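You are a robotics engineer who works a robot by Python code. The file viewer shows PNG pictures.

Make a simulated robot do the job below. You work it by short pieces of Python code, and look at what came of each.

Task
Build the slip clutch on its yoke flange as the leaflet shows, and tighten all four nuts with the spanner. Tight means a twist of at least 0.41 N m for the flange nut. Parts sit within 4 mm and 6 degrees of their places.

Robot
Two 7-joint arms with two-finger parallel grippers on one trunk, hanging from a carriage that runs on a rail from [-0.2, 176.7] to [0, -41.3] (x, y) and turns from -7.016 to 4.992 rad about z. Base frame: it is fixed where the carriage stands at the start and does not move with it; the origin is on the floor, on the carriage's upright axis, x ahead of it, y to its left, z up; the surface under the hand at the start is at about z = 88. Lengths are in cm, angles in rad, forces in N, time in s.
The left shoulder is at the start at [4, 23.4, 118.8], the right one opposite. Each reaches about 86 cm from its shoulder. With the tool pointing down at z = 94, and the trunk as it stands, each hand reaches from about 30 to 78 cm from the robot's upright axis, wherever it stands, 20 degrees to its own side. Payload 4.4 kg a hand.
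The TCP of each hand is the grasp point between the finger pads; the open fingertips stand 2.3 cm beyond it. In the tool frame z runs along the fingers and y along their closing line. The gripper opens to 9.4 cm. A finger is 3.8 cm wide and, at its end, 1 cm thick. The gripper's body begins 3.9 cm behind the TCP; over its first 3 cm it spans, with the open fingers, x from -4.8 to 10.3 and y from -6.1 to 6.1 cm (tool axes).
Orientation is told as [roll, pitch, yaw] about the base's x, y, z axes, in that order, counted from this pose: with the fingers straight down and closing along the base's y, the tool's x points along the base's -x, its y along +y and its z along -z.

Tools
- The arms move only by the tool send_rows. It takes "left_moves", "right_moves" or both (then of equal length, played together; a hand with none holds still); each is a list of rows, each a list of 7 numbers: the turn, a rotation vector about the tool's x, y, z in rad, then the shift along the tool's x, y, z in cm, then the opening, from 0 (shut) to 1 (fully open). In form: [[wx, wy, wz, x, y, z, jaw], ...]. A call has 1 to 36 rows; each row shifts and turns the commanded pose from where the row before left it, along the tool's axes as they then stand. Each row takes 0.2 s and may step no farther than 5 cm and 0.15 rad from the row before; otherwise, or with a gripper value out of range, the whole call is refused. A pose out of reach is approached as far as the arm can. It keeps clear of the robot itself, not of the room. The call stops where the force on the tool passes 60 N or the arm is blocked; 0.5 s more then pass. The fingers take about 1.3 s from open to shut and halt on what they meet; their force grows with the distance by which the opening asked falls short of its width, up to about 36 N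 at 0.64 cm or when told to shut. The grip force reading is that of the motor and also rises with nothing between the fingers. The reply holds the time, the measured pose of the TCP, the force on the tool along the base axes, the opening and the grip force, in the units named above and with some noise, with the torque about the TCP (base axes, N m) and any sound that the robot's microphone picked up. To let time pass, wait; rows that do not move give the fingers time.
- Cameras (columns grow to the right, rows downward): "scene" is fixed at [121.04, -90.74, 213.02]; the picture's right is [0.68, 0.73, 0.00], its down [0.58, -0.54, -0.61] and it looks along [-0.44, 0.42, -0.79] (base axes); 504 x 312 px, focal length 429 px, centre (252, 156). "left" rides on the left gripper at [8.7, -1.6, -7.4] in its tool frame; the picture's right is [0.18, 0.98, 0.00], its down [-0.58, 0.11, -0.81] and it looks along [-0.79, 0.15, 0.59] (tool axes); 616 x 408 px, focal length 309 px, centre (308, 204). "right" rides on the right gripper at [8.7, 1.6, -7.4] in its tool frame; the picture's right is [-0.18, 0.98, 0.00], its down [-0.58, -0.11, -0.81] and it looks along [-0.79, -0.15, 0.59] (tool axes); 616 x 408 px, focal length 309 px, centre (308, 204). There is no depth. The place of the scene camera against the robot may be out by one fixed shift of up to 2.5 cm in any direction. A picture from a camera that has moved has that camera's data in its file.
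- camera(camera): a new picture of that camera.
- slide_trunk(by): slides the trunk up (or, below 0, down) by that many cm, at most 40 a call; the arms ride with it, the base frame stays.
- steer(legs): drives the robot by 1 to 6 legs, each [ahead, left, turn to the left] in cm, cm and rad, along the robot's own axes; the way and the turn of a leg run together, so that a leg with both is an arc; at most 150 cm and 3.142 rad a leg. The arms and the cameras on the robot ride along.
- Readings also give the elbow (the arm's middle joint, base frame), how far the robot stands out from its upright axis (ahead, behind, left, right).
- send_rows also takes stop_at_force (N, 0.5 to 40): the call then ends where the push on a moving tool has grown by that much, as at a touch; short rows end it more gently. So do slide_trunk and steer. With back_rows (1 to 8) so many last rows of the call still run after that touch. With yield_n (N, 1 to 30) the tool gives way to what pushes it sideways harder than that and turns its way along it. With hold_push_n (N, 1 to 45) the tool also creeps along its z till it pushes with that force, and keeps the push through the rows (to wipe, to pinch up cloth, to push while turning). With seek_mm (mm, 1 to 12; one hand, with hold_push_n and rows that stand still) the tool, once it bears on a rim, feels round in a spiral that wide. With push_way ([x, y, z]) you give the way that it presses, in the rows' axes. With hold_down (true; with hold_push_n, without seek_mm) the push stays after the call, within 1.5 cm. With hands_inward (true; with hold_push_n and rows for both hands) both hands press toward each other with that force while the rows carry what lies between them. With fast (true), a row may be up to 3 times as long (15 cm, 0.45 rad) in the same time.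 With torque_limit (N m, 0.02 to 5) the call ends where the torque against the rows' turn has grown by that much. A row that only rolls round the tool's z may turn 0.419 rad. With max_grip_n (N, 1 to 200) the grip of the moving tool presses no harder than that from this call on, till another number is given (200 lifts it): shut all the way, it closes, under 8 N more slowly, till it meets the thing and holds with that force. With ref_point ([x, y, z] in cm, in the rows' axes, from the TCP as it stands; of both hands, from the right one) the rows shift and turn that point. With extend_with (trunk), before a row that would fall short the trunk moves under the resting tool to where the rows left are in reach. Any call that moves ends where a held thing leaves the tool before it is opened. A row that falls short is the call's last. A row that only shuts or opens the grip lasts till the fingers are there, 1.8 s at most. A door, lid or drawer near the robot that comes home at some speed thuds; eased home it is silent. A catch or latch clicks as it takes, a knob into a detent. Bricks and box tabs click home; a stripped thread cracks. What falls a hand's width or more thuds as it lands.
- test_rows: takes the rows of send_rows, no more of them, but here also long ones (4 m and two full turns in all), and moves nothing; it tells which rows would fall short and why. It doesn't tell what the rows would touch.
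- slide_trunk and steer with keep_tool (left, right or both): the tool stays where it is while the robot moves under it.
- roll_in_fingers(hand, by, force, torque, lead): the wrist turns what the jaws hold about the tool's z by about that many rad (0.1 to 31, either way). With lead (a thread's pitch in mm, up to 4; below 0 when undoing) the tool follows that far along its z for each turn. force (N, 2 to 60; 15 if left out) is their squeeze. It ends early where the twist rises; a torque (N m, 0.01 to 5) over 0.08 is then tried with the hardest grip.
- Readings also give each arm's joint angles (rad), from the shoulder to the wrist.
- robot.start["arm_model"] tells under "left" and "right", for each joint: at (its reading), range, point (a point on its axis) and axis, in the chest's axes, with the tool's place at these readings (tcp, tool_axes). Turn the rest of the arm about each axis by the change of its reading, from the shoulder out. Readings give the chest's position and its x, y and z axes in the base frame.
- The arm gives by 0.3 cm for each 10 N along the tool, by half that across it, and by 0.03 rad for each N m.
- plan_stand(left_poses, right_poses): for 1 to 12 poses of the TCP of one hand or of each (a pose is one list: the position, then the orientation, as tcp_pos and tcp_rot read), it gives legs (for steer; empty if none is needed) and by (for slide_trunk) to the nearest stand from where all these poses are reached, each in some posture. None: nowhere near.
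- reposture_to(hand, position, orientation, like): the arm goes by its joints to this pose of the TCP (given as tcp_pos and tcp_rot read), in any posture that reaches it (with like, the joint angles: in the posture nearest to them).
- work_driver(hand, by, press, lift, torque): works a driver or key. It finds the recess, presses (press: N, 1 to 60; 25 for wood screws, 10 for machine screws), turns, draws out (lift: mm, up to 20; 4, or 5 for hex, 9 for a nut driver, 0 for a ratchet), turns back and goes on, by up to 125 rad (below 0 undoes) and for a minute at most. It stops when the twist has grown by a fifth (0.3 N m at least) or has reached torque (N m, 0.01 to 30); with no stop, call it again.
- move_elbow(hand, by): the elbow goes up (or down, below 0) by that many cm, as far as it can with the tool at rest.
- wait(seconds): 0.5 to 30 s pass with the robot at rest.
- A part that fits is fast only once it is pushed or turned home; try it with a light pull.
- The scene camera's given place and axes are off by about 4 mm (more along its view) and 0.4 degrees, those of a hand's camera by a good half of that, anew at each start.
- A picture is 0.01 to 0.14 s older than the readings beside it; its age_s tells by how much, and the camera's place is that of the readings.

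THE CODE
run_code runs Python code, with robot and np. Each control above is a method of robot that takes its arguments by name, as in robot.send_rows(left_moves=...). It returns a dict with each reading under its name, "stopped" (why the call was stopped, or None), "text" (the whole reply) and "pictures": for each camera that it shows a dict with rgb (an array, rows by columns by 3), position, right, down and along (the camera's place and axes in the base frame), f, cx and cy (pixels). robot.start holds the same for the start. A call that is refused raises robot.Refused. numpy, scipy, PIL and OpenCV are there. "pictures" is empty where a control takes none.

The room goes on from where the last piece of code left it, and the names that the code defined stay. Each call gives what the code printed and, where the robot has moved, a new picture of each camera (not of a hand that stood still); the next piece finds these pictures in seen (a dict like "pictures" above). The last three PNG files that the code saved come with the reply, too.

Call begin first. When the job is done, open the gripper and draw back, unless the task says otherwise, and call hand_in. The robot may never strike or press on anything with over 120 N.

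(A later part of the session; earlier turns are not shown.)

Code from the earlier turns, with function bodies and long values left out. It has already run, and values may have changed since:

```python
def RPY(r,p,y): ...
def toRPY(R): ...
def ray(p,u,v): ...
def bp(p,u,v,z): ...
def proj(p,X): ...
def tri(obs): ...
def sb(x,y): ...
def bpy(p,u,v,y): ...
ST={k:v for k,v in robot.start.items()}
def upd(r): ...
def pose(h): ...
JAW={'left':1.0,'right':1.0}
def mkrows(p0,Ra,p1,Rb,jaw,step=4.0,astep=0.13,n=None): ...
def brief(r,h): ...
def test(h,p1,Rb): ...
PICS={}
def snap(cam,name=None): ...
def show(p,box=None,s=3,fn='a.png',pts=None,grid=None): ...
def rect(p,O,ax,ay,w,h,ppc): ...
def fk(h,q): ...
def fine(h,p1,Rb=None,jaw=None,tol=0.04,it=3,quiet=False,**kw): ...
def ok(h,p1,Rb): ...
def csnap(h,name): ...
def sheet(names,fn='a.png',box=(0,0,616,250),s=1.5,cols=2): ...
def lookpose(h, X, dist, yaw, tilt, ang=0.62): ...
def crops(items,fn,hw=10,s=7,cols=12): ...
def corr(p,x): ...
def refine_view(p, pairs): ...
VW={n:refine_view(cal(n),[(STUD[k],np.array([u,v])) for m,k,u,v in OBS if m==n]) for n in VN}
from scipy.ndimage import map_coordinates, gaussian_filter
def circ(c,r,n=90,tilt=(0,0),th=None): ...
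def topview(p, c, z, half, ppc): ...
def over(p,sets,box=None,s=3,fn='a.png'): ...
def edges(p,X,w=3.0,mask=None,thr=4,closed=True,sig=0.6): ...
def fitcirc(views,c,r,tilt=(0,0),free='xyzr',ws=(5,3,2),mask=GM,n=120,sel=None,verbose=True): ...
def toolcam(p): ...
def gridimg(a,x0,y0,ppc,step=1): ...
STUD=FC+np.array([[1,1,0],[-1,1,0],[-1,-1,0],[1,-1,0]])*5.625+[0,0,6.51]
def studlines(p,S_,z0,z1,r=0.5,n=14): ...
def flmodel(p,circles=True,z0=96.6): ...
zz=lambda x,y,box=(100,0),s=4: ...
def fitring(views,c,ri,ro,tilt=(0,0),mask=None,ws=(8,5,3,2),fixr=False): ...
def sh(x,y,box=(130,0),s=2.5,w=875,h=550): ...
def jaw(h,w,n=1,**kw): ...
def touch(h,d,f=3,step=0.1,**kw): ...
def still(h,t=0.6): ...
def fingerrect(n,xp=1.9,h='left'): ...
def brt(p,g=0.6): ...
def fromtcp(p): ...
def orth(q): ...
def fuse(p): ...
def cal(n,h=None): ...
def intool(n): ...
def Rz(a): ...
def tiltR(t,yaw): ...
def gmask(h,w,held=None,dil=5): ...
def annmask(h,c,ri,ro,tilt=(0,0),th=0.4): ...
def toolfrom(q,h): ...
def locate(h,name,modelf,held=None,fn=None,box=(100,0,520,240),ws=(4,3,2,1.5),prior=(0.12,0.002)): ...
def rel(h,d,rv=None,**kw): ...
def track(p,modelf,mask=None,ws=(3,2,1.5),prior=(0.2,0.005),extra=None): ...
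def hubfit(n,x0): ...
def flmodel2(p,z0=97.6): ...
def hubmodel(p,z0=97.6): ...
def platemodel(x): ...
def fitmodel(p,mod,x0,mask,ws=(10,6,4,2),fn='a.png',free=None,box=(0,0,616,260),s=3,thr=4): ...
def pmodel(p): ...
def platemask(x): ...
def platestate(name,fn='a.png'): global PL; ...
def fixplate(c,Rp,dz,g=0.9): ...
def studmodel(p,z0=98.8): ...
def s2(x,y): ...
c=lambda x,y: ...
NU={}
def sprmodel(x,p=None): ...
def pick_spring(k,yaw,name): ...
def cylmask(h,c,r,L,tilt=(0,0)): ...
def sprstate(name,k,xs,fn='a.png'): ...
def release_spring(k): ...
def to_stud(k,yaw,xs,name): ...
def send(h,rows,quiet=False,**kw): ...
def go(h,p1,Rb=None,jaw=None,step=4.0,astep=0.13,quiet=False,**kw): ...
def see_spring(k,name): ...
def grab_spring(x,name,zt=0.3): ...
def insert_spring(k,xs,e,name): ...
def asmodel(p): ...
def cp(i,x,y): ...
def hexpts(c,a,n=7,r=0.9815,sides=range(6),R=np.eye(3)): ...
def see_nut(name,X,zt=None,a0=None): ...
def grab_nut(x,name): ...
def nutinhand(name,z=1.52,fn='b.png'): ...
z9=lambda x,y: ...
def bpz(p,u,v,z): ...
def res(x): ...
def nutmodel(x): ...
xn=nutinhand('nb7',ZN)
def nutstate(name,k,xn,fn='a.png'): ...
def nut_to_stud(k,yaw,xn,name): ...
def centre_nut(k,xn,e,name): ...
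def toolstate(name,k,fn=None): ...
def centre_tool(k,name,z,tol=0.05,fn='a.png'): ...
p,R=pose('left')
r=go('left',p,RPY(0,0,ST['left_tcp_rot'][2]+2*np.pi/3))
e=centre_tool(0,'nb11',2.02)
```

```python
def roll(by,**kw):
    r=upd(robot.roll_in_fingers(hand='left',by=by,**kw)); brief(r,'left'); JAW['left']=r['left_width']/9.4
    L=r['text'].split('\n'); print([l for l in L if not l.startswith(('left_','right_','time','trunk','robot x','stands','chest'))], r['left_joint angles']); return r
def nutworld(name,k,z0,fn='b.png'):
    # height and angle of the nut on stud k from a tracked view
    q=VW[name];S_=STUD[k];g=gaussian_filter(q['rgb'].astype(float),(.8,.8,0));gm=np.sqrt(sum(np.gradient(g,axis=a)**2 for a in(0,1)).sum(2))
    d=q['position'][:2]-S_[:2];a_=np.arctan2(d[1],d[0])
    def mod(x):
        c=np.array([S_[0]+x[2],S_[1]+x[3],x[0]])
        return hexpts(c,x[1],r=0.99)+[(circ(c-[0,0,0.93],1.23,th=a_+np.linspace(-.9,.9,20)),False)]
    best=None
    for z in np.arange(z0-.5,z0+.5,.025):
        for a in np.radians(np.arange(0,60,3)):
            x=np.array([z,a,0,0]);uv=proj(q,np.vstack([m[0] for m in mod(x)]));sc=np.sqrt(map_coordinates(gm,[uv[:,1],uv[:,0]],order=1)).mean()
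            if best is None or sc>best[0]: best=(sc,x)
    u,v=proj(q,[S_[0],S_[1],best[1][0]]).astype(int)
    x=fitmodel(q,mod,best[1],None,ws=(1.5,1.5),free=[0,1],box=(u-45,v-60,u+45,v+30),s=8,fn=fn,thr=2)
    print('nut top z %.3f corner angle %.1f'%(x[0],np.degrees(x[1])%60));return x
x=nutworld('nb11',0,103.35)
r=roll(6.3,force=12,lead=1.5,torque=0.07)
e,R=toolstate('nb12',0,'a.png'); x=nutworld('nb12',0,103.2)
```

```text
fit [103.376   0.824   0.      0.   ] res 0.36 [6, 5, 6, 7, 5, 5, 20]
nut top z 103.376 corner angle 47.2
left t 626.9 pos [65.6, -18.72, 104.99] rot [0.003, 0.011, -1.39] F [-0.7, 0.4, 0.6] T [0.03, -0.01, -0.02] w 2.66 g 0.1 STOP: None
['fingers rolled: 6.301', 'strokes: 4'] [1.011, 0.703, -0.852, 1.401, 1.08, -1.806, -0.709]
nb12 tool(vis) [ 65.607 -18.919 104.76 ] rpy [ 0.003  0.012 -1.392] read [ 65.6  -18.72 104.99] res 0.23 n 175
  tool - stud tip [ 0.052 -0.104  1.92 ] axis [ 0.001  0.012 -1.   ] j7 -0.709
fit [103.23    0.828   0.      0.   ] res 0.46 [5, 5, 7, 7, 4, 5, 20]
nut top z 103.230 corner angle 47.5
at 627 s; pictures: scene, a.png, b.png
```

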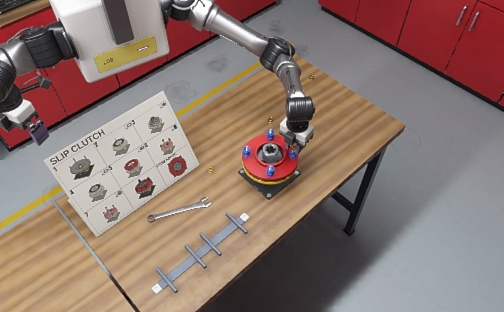

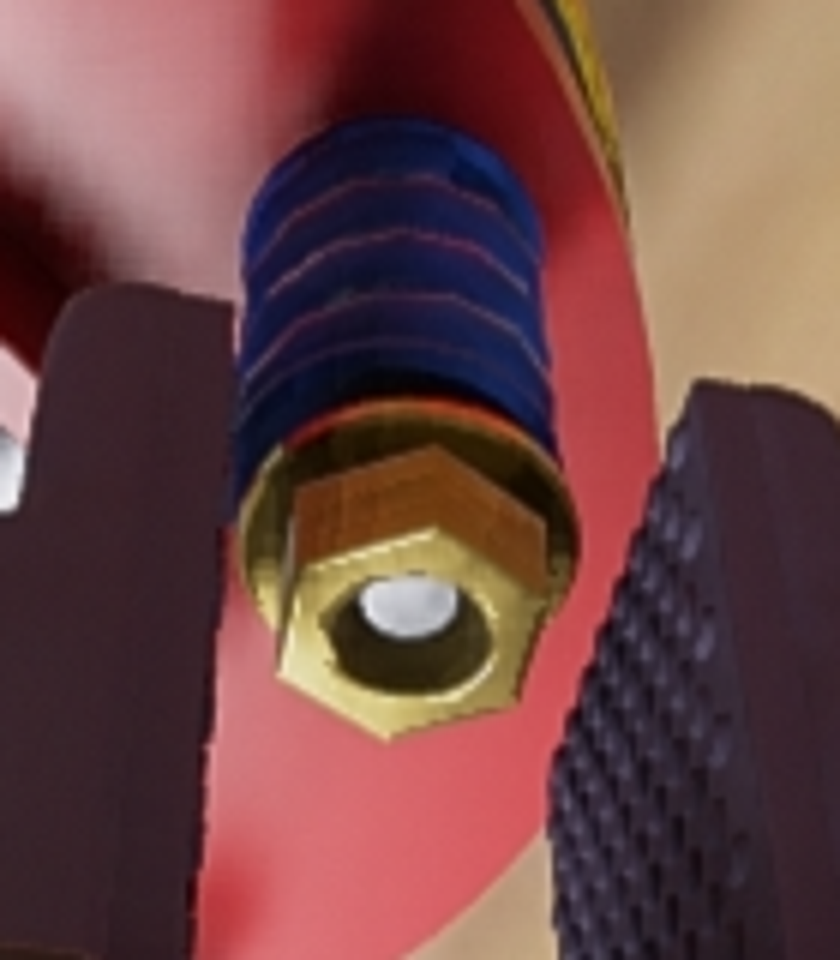

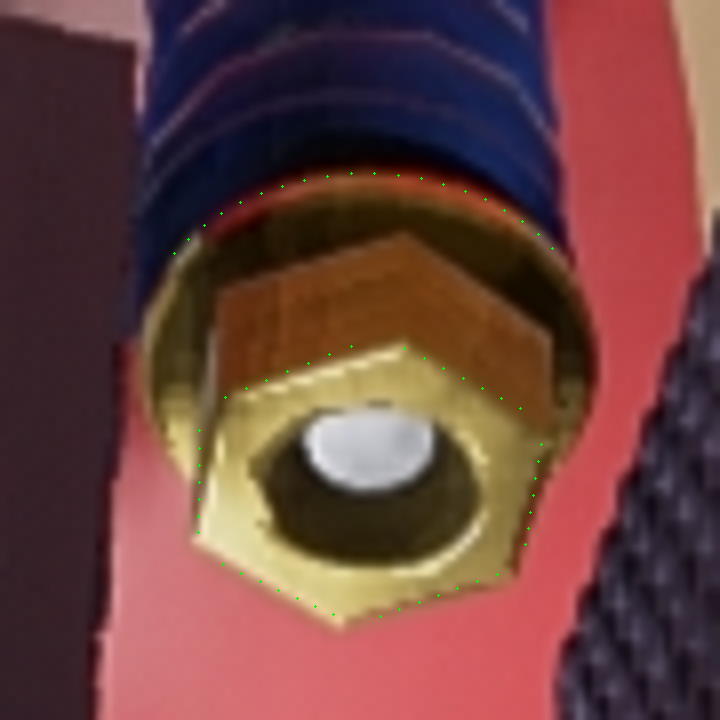

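```python
e=centre_tool(0,'nb13',1.92,tol=0.07)
r=roll(31,force=12,lead=1.5,torque=0.07)
e,R=toolstate('nb14',0,'a.png'); x=nutworld('nb14',0,102.6)
```

```text
nb13 tool(vis) [ 65.605 -18.925 104.756] rpy [ 0.004  0.012 -1.392] read [ 65.6  -18.71 104.99] res 0.23 n 175
  tool - stud tip [ 0.05  -0.11   1.916] axis [ 0.001  0.012 -1.   ] j7 -0.709
nb13 tool(vis) [ 65.521 -18.849 104.638] rpy [ 0.003  0.011 -1.392] read [ 65.49 -18.53 104.9 ] res 0.23 n 175
  tool - stud tip [-0.034 -0.034  1.798] axis [ 0.002  0.011 -1.   ] j7 -0.709
nb13 tool(vis) [ 65.53  -18.826 104.79 ] rpy [ 0.004  0.013 -1.391] read [ 65.44 -18.62 105.05] res 0.22 n 170
  tool - stud tip [-0.025 -0.011  1.95 ] axis [ 0.002  0.013 -1.   ] j7 -0.707
left t 697.5 pos [65.54, -18.71, 104.32] rot [-0.011, 0.008, 2.954] F [0.7, 1.0, 0.1] T [0.03, -0.01, 0.0] w 2.67 g 0.2 STOP: None
['fingers rolled: 20.769', 'strokes: 8'] [1.058, 0.737, -0.962, 1.401, 1.143, -1.733, -2.62]
nb14 tool(vis) [ 65.46  -18.825 104.166] rpy [-0.011  0.009  2.952] read [ 65.54 -18.72 104.32] res 0.22 n 148
  tool - stud tip [-0.095 -0.01   1.326] axis [ 0.011  0.009 -1.   ] j7 -2.62
fit [102.701   0.862   0.      0.   ] res 0.21 [4, 7, 7, 5, 7, 7, 17]
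nut top z 102.701 corner angle 49.4
at 698 s; pictures: scene, left, a.png, b.png
```

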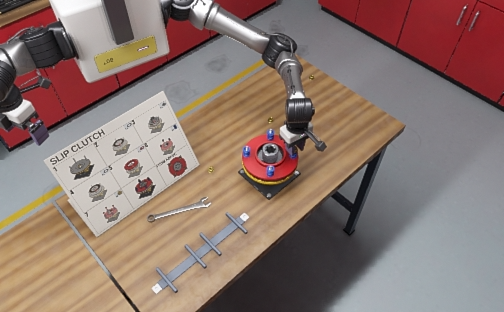

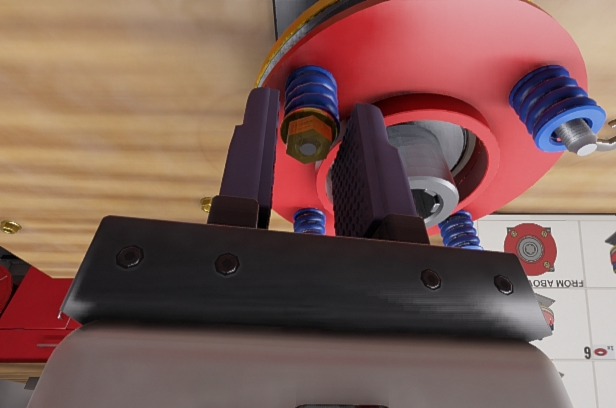

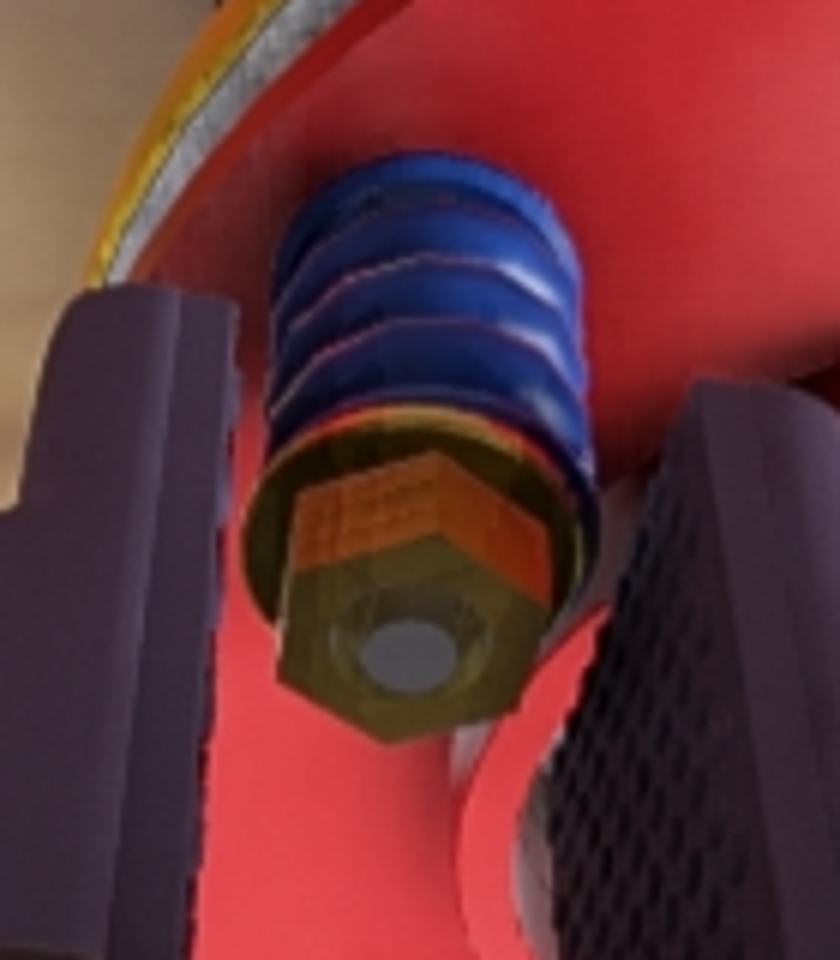

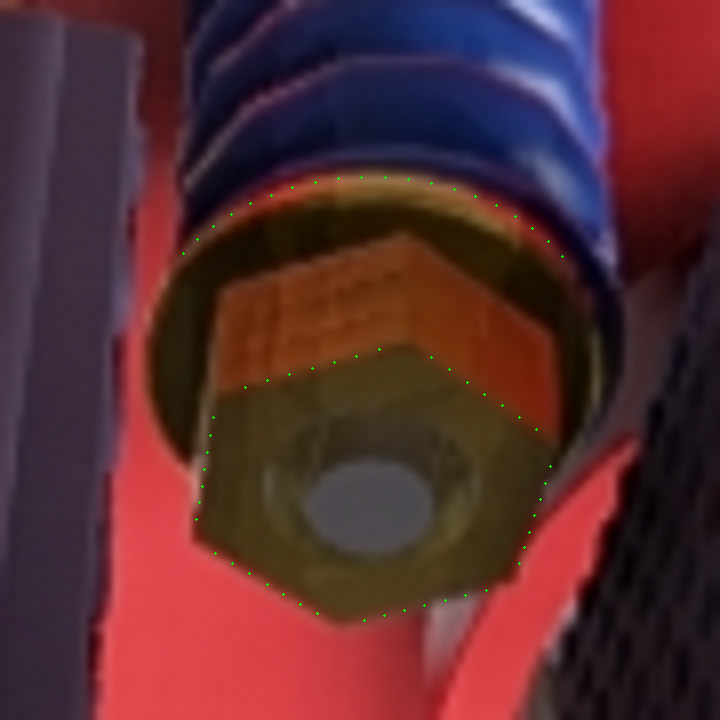

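```python
print(r['text']); print({k:v for k,v in r.items() if not k.startswith(('left_','right_')) and k not in('text','pictures')})
```

```text
time_s: 697.5
left_tcp_pos: [65.54, -18.71, 104.32]
left_tcp_rot: [-0.011, 0.008, 2.954]
left_wrist_force: [0.7, 1.0, 0.1]
left_mean force: [0.14, 0.11, -0.03]
left_torque: [0.03, -0.01, 0.0]
left_width: 2.67
left_gripper_force: 0.2
left_joint angles: [1.058, 0.737, -0.962, 1.401, 1.143, -1.733, -2.62]
left_elbow: [39.19, 0.09, 116.61]
right_tcp_pos: [27.08, -81.84, 129.91]
right_tcp_rot: [-0.003, 0.001, -1.203]
right_wrist_force: [0.7, 0.3, -0.3]
right_mean force: [0.04, 0.1, -0.09]
right_torque: [0.01, 0.02, -0.01]
right_width: 9.4
right_gripper_force: 0.0
right_joint angles: [1.934, 1.33, -1.419, 2.213, -1.182, 1.915, -1.175]
right_elbow: [3.22, -100.83, 134.13]
trunk travel left (down, up): [-43.2, 33.8]
robot x, y, heading: [-0.05, -39.83, -0.194]
stands out: [71.8, 9.4, 54.9, 66.3]
chest position: [0.03, -39.73, 129.45]
chest axes: [[0.9809, -0.1945, 0.0], [0.1945, 0.9809, 0.0], [0.0, 0.0, 1.0]]
fingers rolled: 20.769
strokes: 8
{'stopped': None, 'time_s': 697.5, 'trunk travel left (down, up)': [-43.2, 33.8], 'robot x, y, heading': [-0.05, -39.83, -0.194], 'stands out': [71.8, 9.4, 54.9, 66.3], 'chest position': [0.03, -39.73, 129.45], 'chest axes': [[0.9809, -0.1945, 0.0], [0.1945, 0.9809, 0.0], [0.0, 0.0, 1.0]], 'fingers rolled': 20.769, 'strokes': 8}
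at 698 s; pictures: none, as the robot has not moved
```

```python
r=roll(10,force=12,lead=1.5,torque=0.07)
e,R=toolstate('nb15',0,'a.png'); x=nutworld('nb15',0,102.6)
```

```text
left t 718.1 pos [65.52, -18.77, 104.47] rot [0.006, -0.006, 0.041] F [0.0, -0.6, 0.6] T [-0.01, 0.02, 0.02] w 2.66 g 0.0 STOP: the twist at the wrist rose to the torque asked for
['fingers rolled: 0.733', 'strokes: 2', 'stopped: the twist at the wrist rose to the torque asked for'] [0.829, 0.517, -0.442, 1.401, 0.737, -2.002, 0.55]
nb15 tool(vis) [ 65.665 -18.809 104.231] rpy [ 0.008 -0.006  0.042] read [ 65.52 -18.77 104.47] res 0.19 n 61
  tool - stud tip [0.11  0.006 1.391] axis [ 0.005  0.008 -1.   ] j7 0.55
fit [102.715   0.037   0.      0.   ] res 0.26 [7, 7, 7, 7, 7, 7, 20]
nut top z 102.715 corner angle 2.1
at 719 s; pictures: scene, left, a.png, b.png
```

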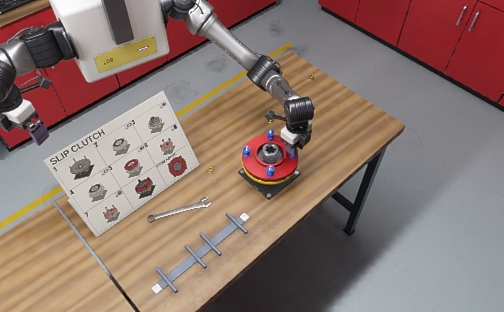

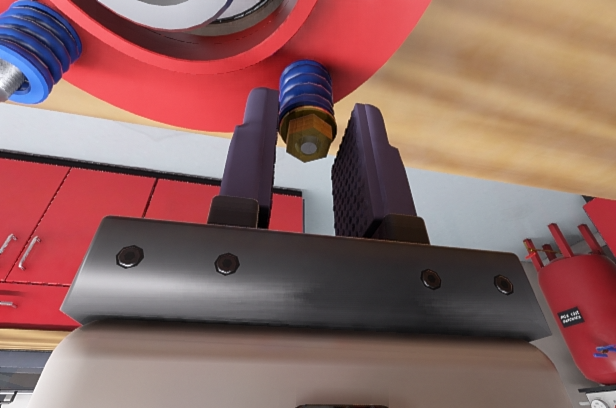

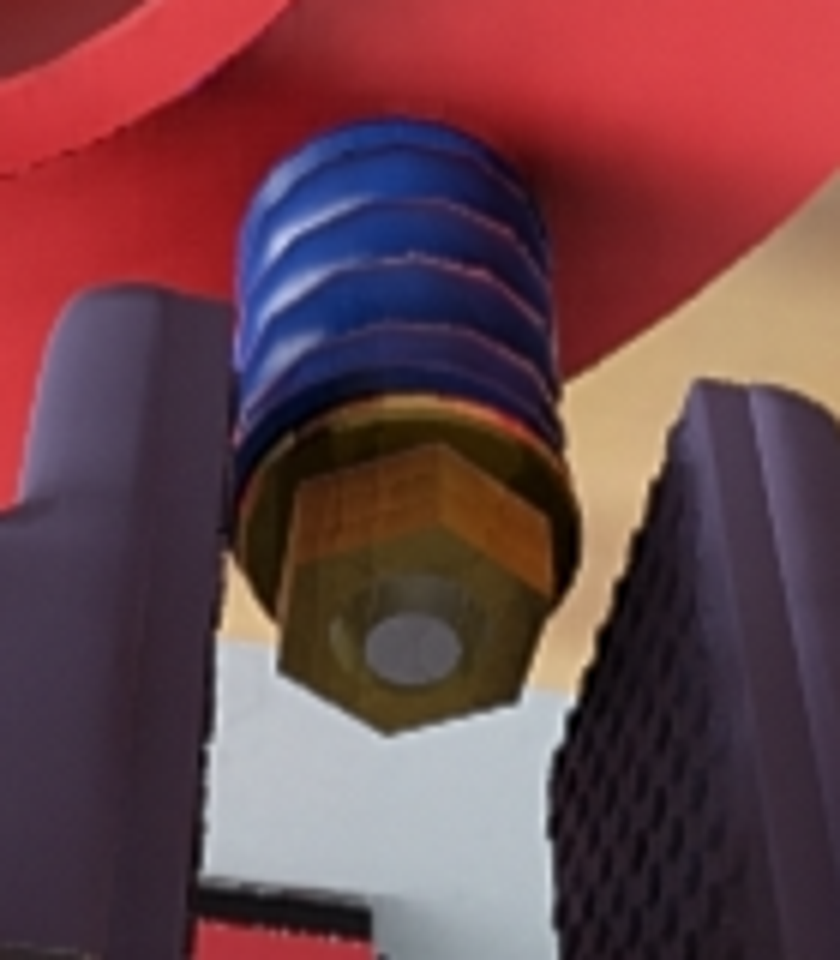

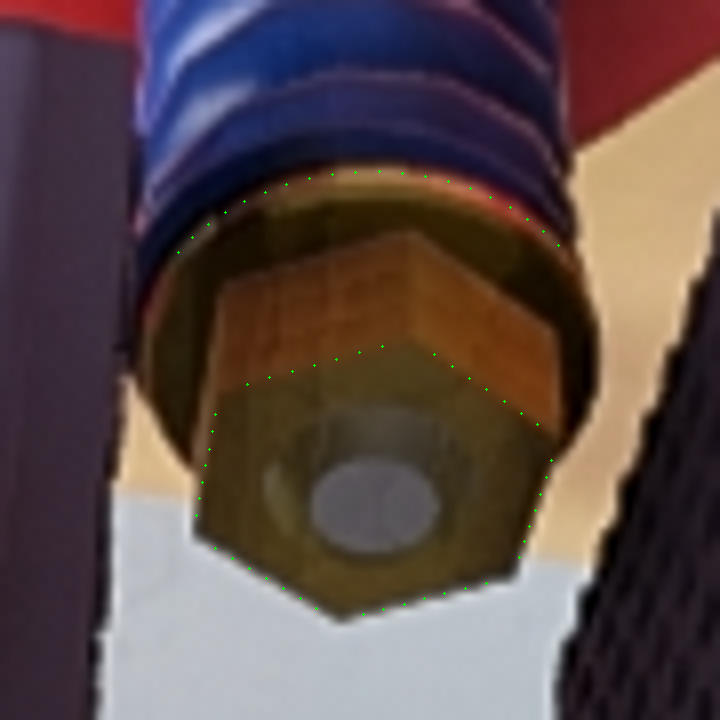

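```python
r=rel('left',[0,0,5],step=1.5)
r=upd(robot.move_elbow(hand='left',by=12)); print(r['left_elbow'] if 'left_elbow' in r else [k for k in r if 'elbow' in k], r['left_joint angles'])
R=RPY(0,0,-0.3)
print(ok('left',np.array([NU['a'][0]+.11,NU['a'][1]+.24,109.5]),R))
r=go('left',[NU['a'][0]+.11,NU['a'][1]+.24,109.5],R,jaw=3.4/9.4)
r=go('left',[NU['a'][0]+.11,NU['a'][1]+.24,96],R,quiet=True)
r=go('left',[NU['a'][0]+.11,NU['a'][1]+.24,92.6],R,step=1.5)
print(r['left_joint angles'],r['left_elbow'])
x=see_nut('na',NU['a'])
```

```text
left t 719.9 pos [65.7, -18.72, 109.55] rot [0.008, -0.006, 0.041] F [-0.5, 0.3, 0.0] T [0.01, -0.02, -0.02] w 2.66 g 0.2 STOP: None
[40.38, 1.65, 125.04] [1.417, 0.826, -1.414, 1.428, 1.452, -1.6, 0.827]
True
left t 723.4 pos [42.04, -5.86, 109.32] rot [0.001, -0.006, -0.294] F [-0.5, -0.7, 0.3] T [0.0, 0.02, 0.01] w 3.35 g 0.0 STOP: None
left t 725.5 pos [42.37, -5.73, 92.34] rot [0.001, 0.001, -0.297] F [0.3, -0.4, 0.3] T [0.01, -0.02, 0.03] w 3.35 g 0.2 STOP: None
[1.098, 1.396, -1.686, 2.075, 1.189, -1.117, 0.674] [23.92, 16.6, 124.06]
left t 726.1 pos [42.39, -5.71, 92.39] rot [0.001, 0.001, -0.297] F [0.1, -0.5, 0.1] T [0.0, 0.02, 0.0] w 3.35 g 0.1 STOP: None
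fit [ 0.216 -0.383  3.14   0.052  0.   ] res 0.47 [7, 6, 7, 7, 5, 7, 29, 23]
at 726 s; pictures: scene, left, a.png
```

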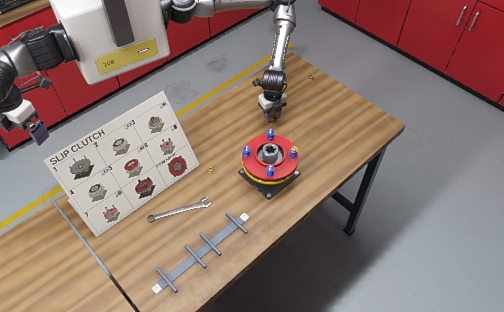

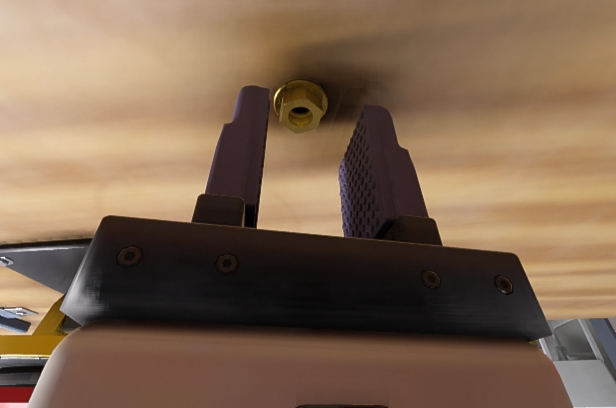

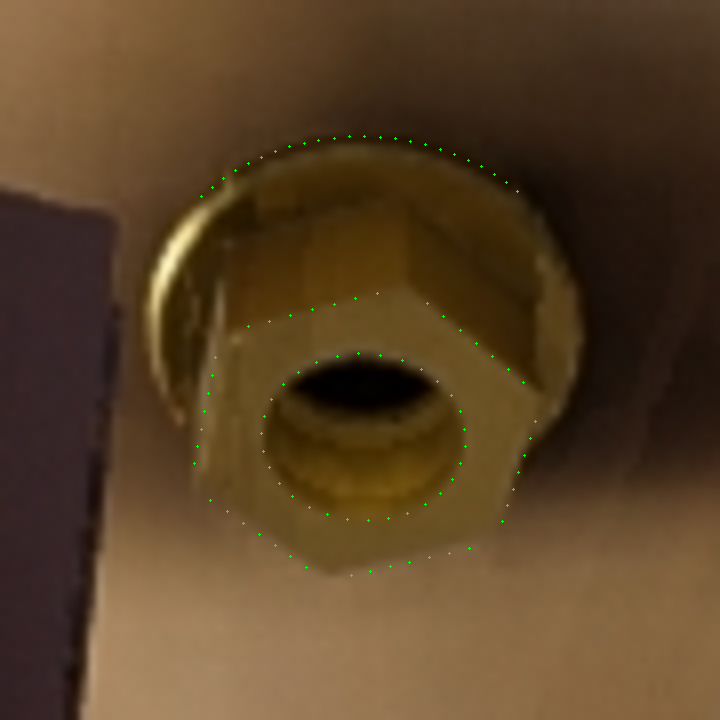

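```python
xn=grab_nut(x,'na1')
xn=nutinhand('na1',1.37)
```

```text
left t 732.4 pos [42.2, -5.9, 90.44] rot [0.002, 0.001, -0.333] F [-0.1, -0.7, 0.5] T [0.0, -0.02, 0.02] w 1.99 g 0.0 STOP: stopped in row 18 (left hand): the force on the tool changed by as much as was asked; the commanded pose now lies on the row's line, as far along as the tool got
left t 733.5 pos [42.2, -5.9, 90.45] rot [0.002, 0.001, -0.333] F [0.0, 0.4, -0.2] T [0.01, 0.0, 0.01] w 1.64 g 20.5 STOP: None
left t 735.2 pos [42.13, -5.91, 93.11] rot [0.002, 0.001, -0.332] F [0.5, -0.2, 0.1] T [-0.02, -0.03, 0.02] w 1.64 g 20.5 STOP: None
fit [-0.147  0.036  1.52   0.     0.   ] res 0.26 [6, 7, 4, 6, 28, 11]
fit [-0.005  0.014  1.37   0.     0.   ] res 0.30 [6, 7, 5, 6, 28, 17]
at 735 s; pictures: scene, left, b.png
```

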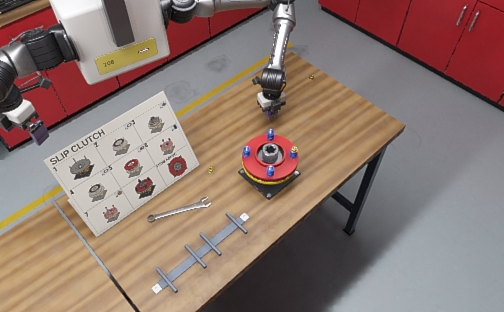

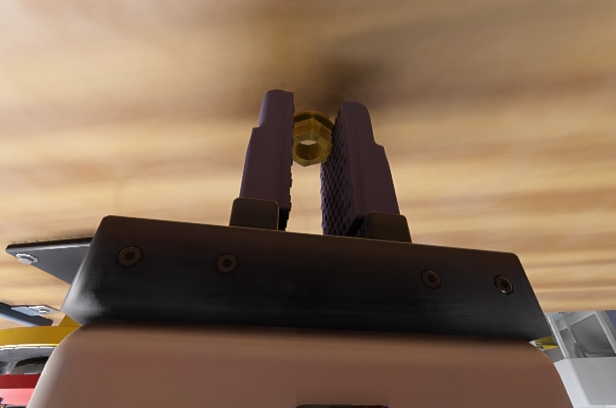

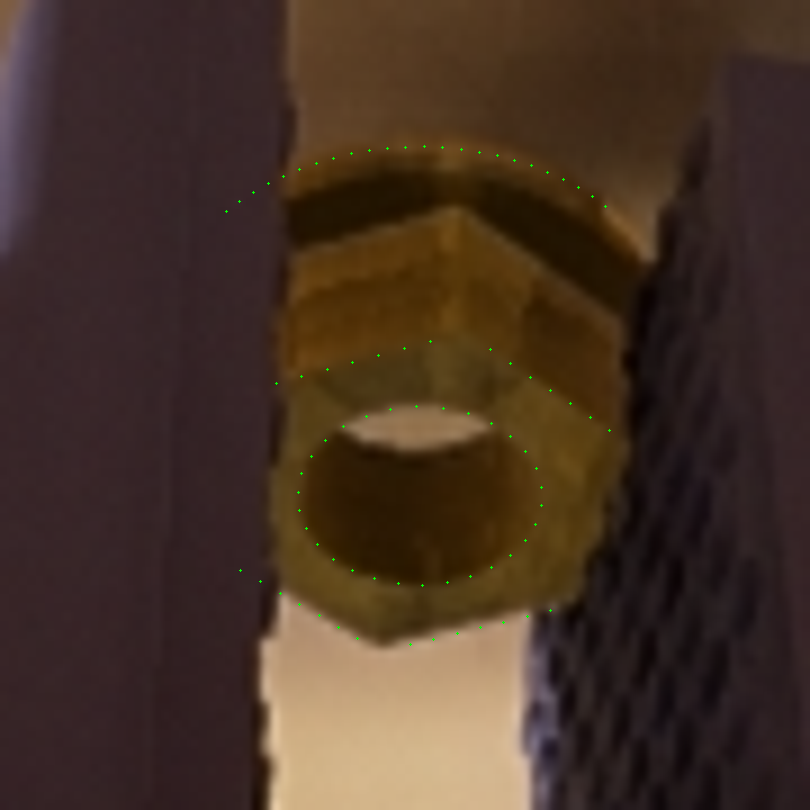

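```python
e,R=nut_to_stud(1,-0.785,xn,'n1')
print(ST['left_elbow'])
```

```text
left t 738.8 pos [54.43, -18.45, 106.2] rot [0.005, 0.001, -0.785] F [0.3, 0.0, -1.5] T [0.0, -0.01, 0.03] w 1.64 g 19.9 STOP: None
[1.326, 1.026, -1.442, 1.883, 1.422, -1.534, 0.262]
n1 tool(vis) [ 54.362 -18.682 105.979] rpy [ 0.004  0.003 -0.785] read [ 54.43 -18.44 106.21] res 0.20 n 140
nut bottom - stud tip [0.062 0.142 0.829] tool axis [ 0.001  0.005 -1.   ] F [-0.7, 0.1, -1.1]
[35.48, 7.85, 124.13]
at 739 s; pictures: scene, left, a.png
```

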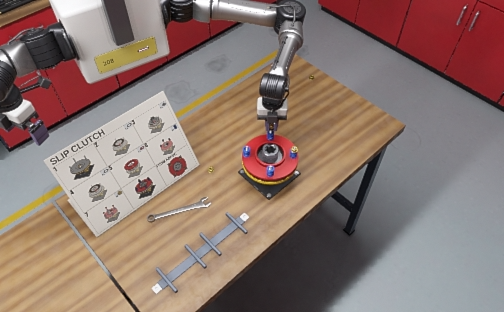

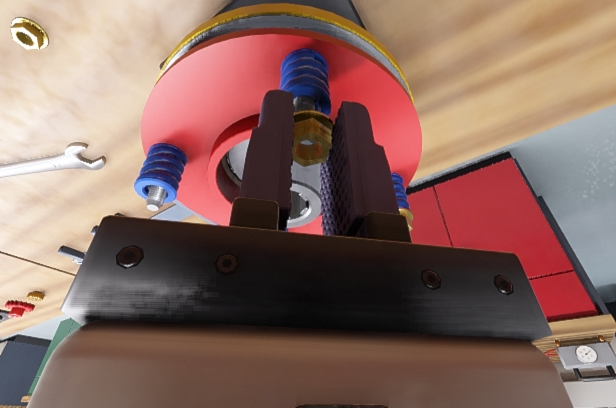

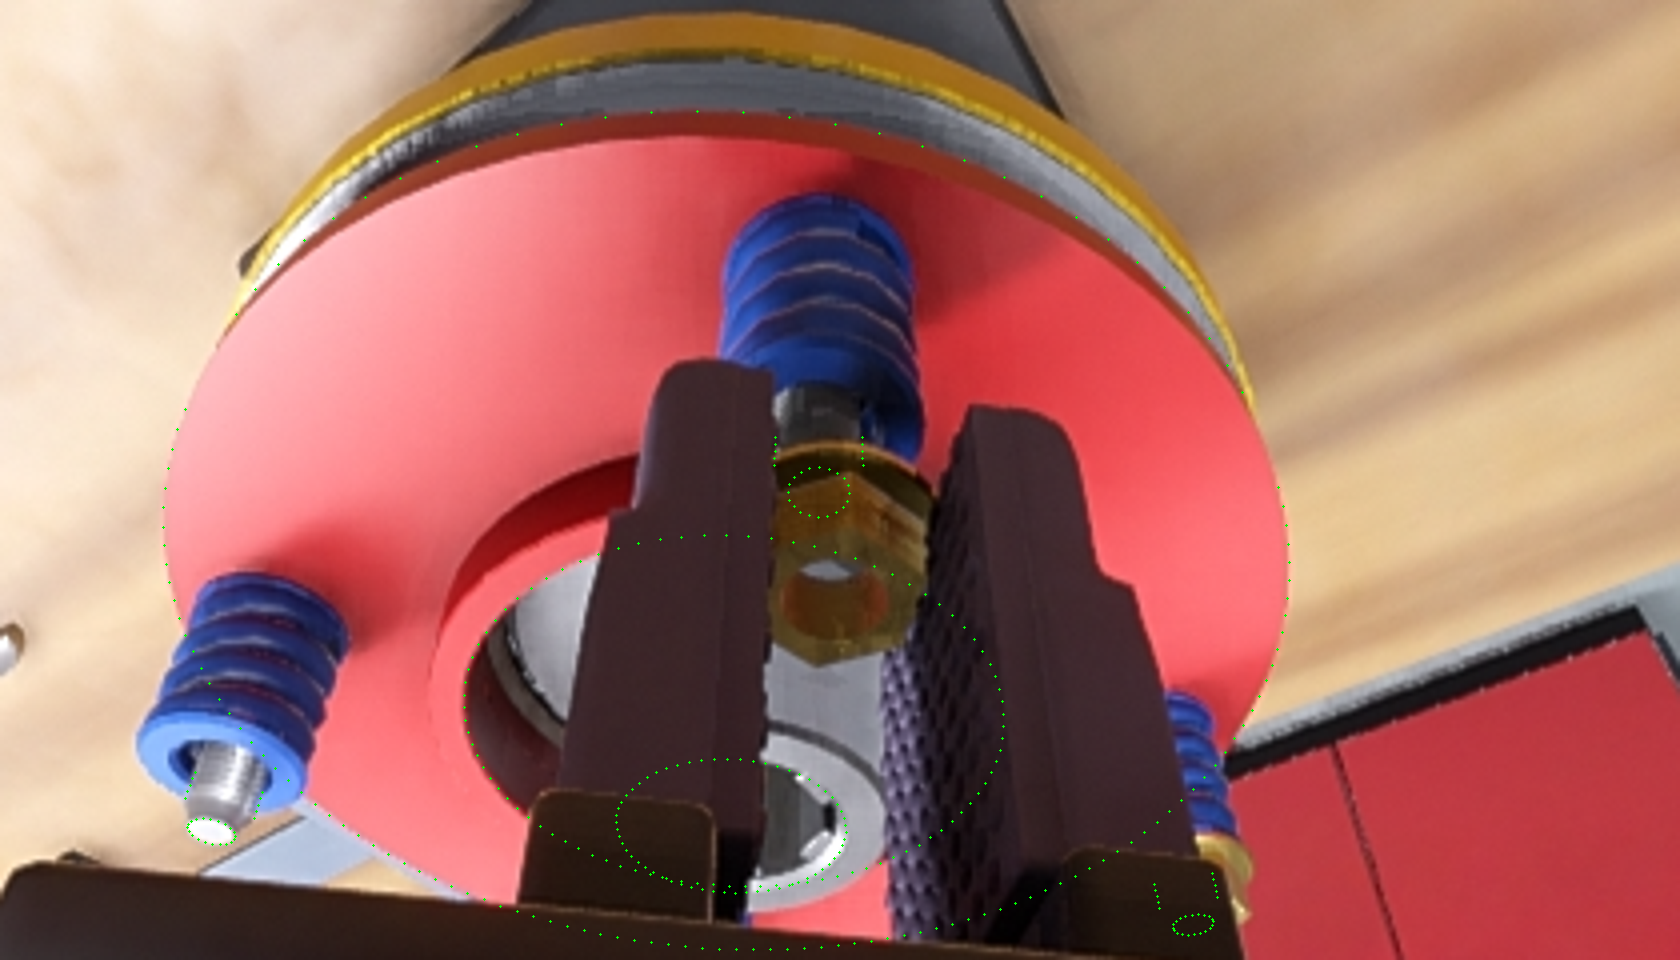

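```python
e,R=centre_nut(1,xn,e,'n1')
```

```text
n1 tool(vis) [ 54.381 -18.832 105.585] rpy [ 0.003  0.004 -0.786] read [ 54.35 -18.66 105.8 ] res 0.22 n 133
nut bottom - stud tip [ 0.078 -0.009  0.435] tool axis [-0.001  0.005 -1.   ] F [-0.5, -0.8, 0.2]
n1 tool(vis) [ 54.222 -18.847 105.477] rpy [ 0.004  0.004 -0.785] read [ 54.19 -18.63 105.75] res 0.22 n 126
nut bottom - stud tip [-0.081 -0.023  0.327] tool axis [-0.     0.005 -1.   ] F [0.2, 0.2, -0.7]
n1 tool(vis) [ 54.223 -18.845 105.364] rpy [ 0.003  0.003 -0.785] read [ 54.28 -18.62 105.62] res 0.22 n 121
nut bottom - stud tip [-0.079 -0.022  0.214] tool axis [-0.     0.005 -1.   ] F [-0.3, 0.2, -0.2]
n1 tool(vis) [ 54.3   -18.774 105.364] rpy [ 0.003  0.004 -0.785] read [ 54.42 -18.53 105.52] res 0.22 n 117
nut bottom - stud tip [-0.003  0.049  0.214] tool axis [-0.001  0.005 -1.   ] F [0.0, -0.6, 0.3]
left t 748.3 pos [54.48, -18.69, 104.95] rot [0.005, 0.001, -0.785] F [-0.8, -0.3, 0.7] T [0.04, 0.01, -0.01] w 1.63 g 20.2 STOP: stopped in row 22 (left hand): the force on the tool changed by as much as was asked; the commanded pose now lies on the row's line, as far along as the tool got
n1 tool(vis) [ 54.362 -18.881 104.773] rpy [ 0.003  0.004 -0.785] read [ 54.48 -18.69 104.95] res 0.21 n 107
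nut bottom - stud tip [ 0.058 -0.056 -0.377] tool axis [-0.001  0.005 -1.   ] F [-1.0, 0.0, -0.4]
at 749 s; pictures: scene, left, a.png
```

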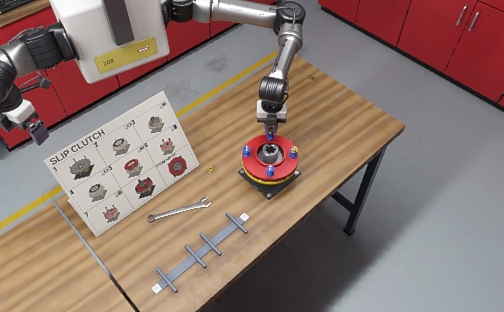

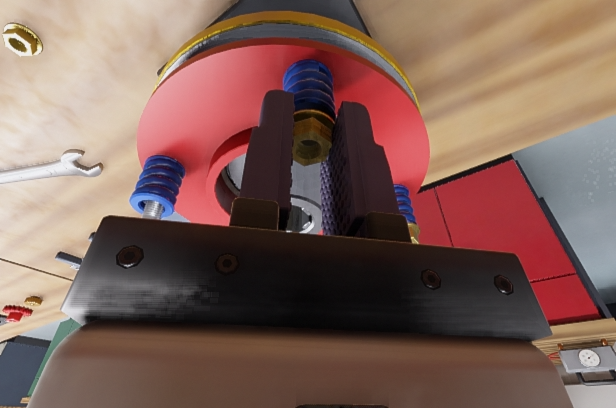

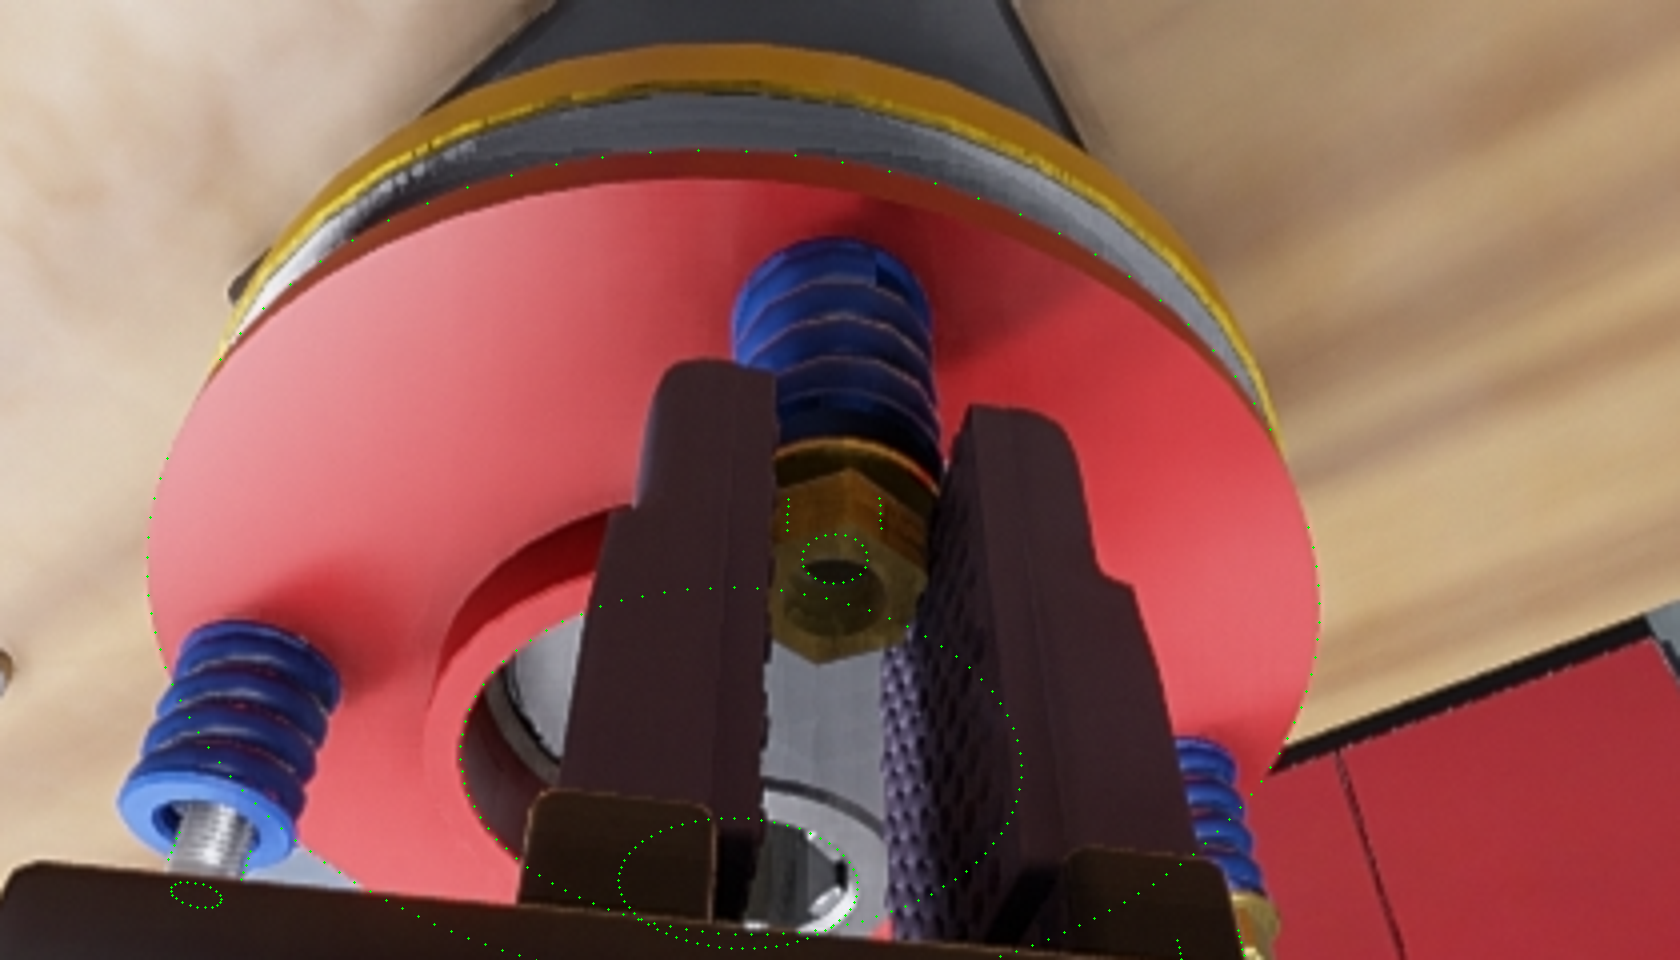

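```python
r=send('left',[[0,0,0,0,0,0,0]]*2+[[0,0,2.094/16,0,0,0,0]]*16,hold_push_n=4,torque_limit=0.15)
print(r['text'])
e,R=nutstate('n1',1,xn)
```

```text
left t 752.8 pos [54.54, -18.66, 104.95] rot [0.002, 0.007, -2.878] F [1.2, 1.0, 4.0] T [-0.05, -0.03, 0.03] w 1.64 g 20.3 STOP: None
time_s: 752.8
left_tcp_pos: [54.54, -18.66, 104.95]
left_tcp_rot: [0.002, 0.007, -2.878]
left_wrist_force: [1.2, 1.0, 4.0]
left_torque: [-0.05, -0.03, 0.03]
left_width: 1.64
left_gripper_force: 20.3
left_joint angles: [1.316, 1.021, -1.464, 1.876, 1.405, -1.501, -1.829]
left_elbow: [35.64, 7.85, 123.9]
right_tcp_pos: [27.13, -81.83, 129.92]
right_tcp_rot: [-0.001, 0.001, -1.203]
right_wrist_force: [-0.4, 0.2, 0.4]
right_torque: [0.01, -0.05, -0.01]
right_width: 9.4
right_gripper_force: 0.1
right_joint angles: [1.934, 1.325, -1.408, 2.208, -1.175, 1.923, -1.173]
right_elbow: [3.5, -100.83, 133.57]
left joints allow a turn about the tool's z of: [1.047, -4.887]
trunk travel left (down, up): [-42.8, 34.2]
robot x, y, heading: [-0.05, -39.83, -0.194]
stands out: [59.3, 9.4, 61.1, 66.2]
chest position: [0.1, -39.84, 129.14]
chest axes: [[0.9809, -0.1945, 0.0005], [0.1945, 0.9809, 0.0002], [-0.0006, -0.0001, 1.0]]
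n1 tool(vis) [ 54.227 -18.866 104.718] rpy [-0.001  0.008 -2.882] read [ 54.54 -18.66 104.95] res 0.19 n 148
nut bottom - stud tip [-0.065 -0.045 -0.432] tool axis [ 0.008  0.003 -1.   ] F [1.8, -0.6, 4.3]
at 753 s; pictures: scene, left, a.png
```

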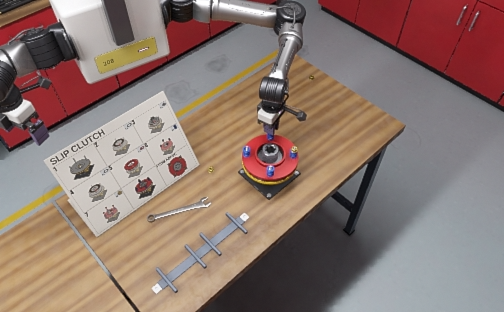

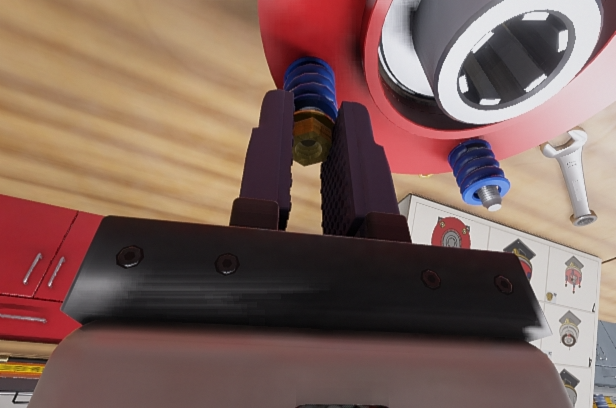

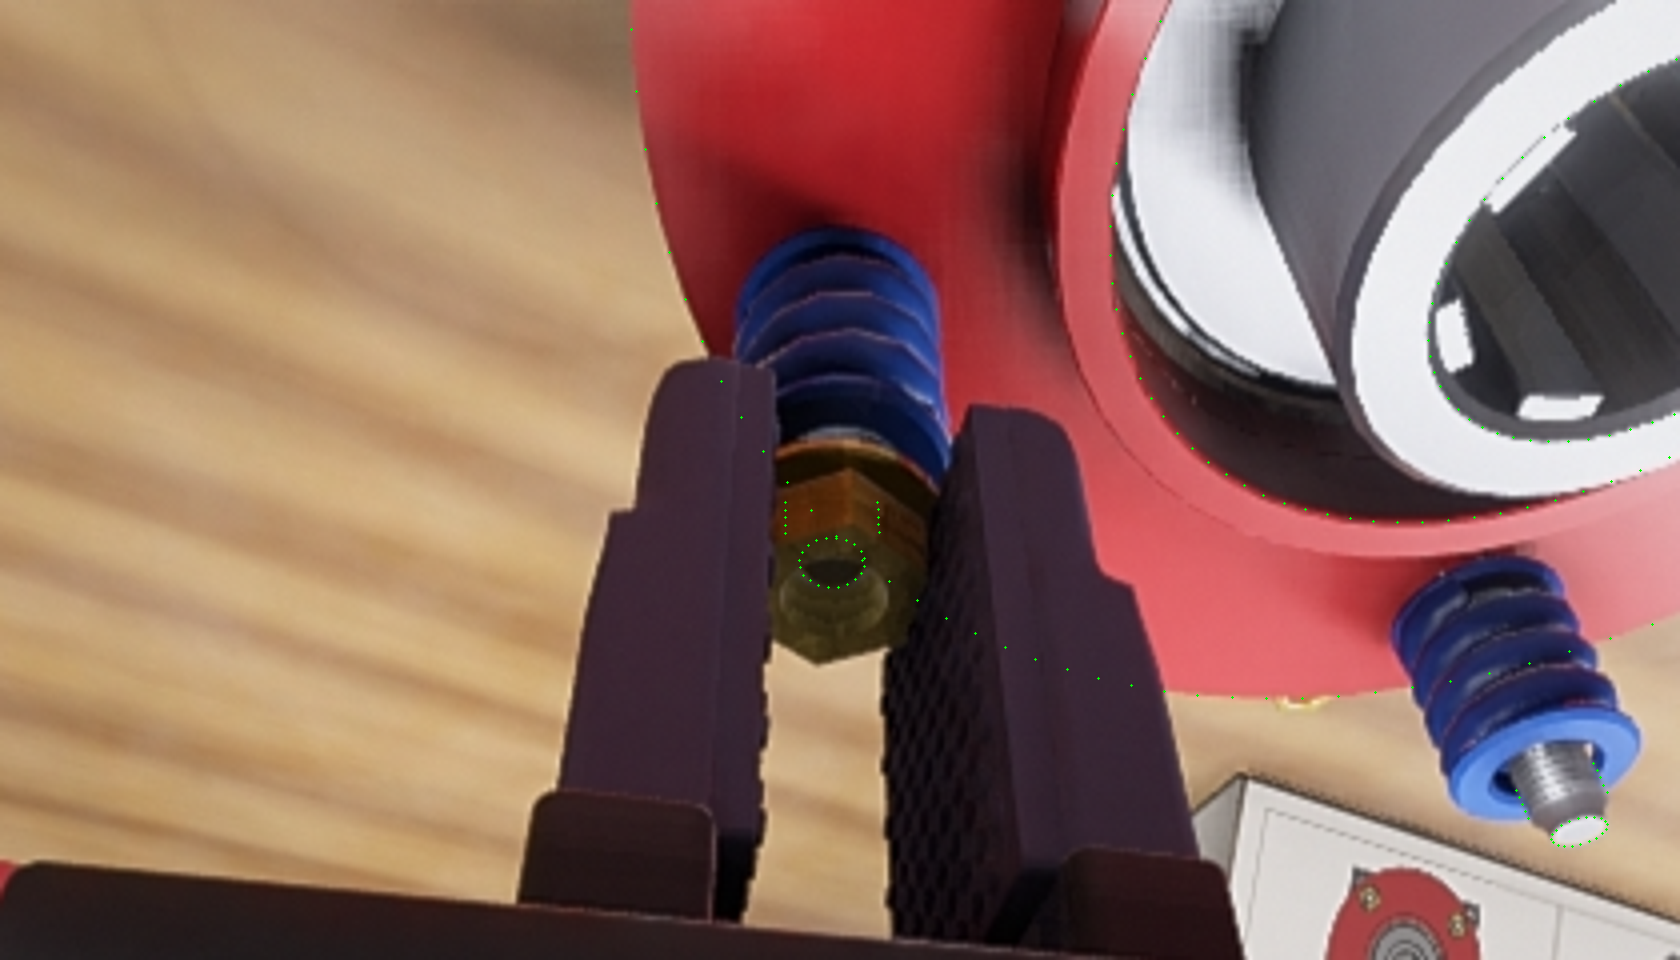

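```python
r=jaw('left',2.7,3,quiet=True)
r=rel('left',[0,0,0.1],quiet=True)
p,R=pose('left')
r=go('left',p,RPY(0,0,-0.785))
e=centre_tool(1,'n1',2.0)
r=roll(20,force=12,lead=1.5,torque=0.07)
print(r['left_elbow'])
e,R=toolstate('n1',1,'a.png')
```

```text
left t 759.3 pos [54.42, -18.61, 104.9] rot [-0.002, -0.001, -0.777] F [0.7, 0.2, 0.0] T [-0.02, -0.01, 0.01] w 2.72 g 0.0 STOP: None
n1 tool(vis) [ 54.333 -18.886 104.621] rpy [-0.002  0.002 -0.78 ] read [ 54.41 -18.65 104.87] res 0.18 n 87
  tool - stud tip [ 0.028 -0.071  1.781] axis [-0.003  0.    -1.   ] j7 0.26
n1 tool(vis) [ 54.26  -18.823 104.86 ] rpy [-0.002  0.002 -0.782] read [ 54.32 -18.6  105.14] res 0.22 n 101
  tool - stud tip [-0.045 -0.008  2.02 ] axis [-0.003 -0.    -1.   ] j7 0.26
left t 828.3 pos [54.59, -18.72, 104.52] rot [-0.013, -0.006, -1.944] F [0.2, 0.4, -0.2] T [0.01, 0.03, -0.01] w 2.68 g 0.1 STOP: None
['fingers rolled: 20.001', 'strokes: 8'] [0.909, 0.92, -0.909, 1.862, 1.241, -1.782, -0.97]
[34.2, 6.3, 115.28]
n1 tool(vis) [ 54.293 -18.969 104.346] rpy [-0.013 -0.005 -1.946] read [ 54.59 -18.72 104.52] res 0.21 n 135
  tool - stud tip [-0.012 -0.154  1.506] axis [-0.013 -0.    -1.   ] j7 -0.97
at 829 s; pictures: scene, left, a.png
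```

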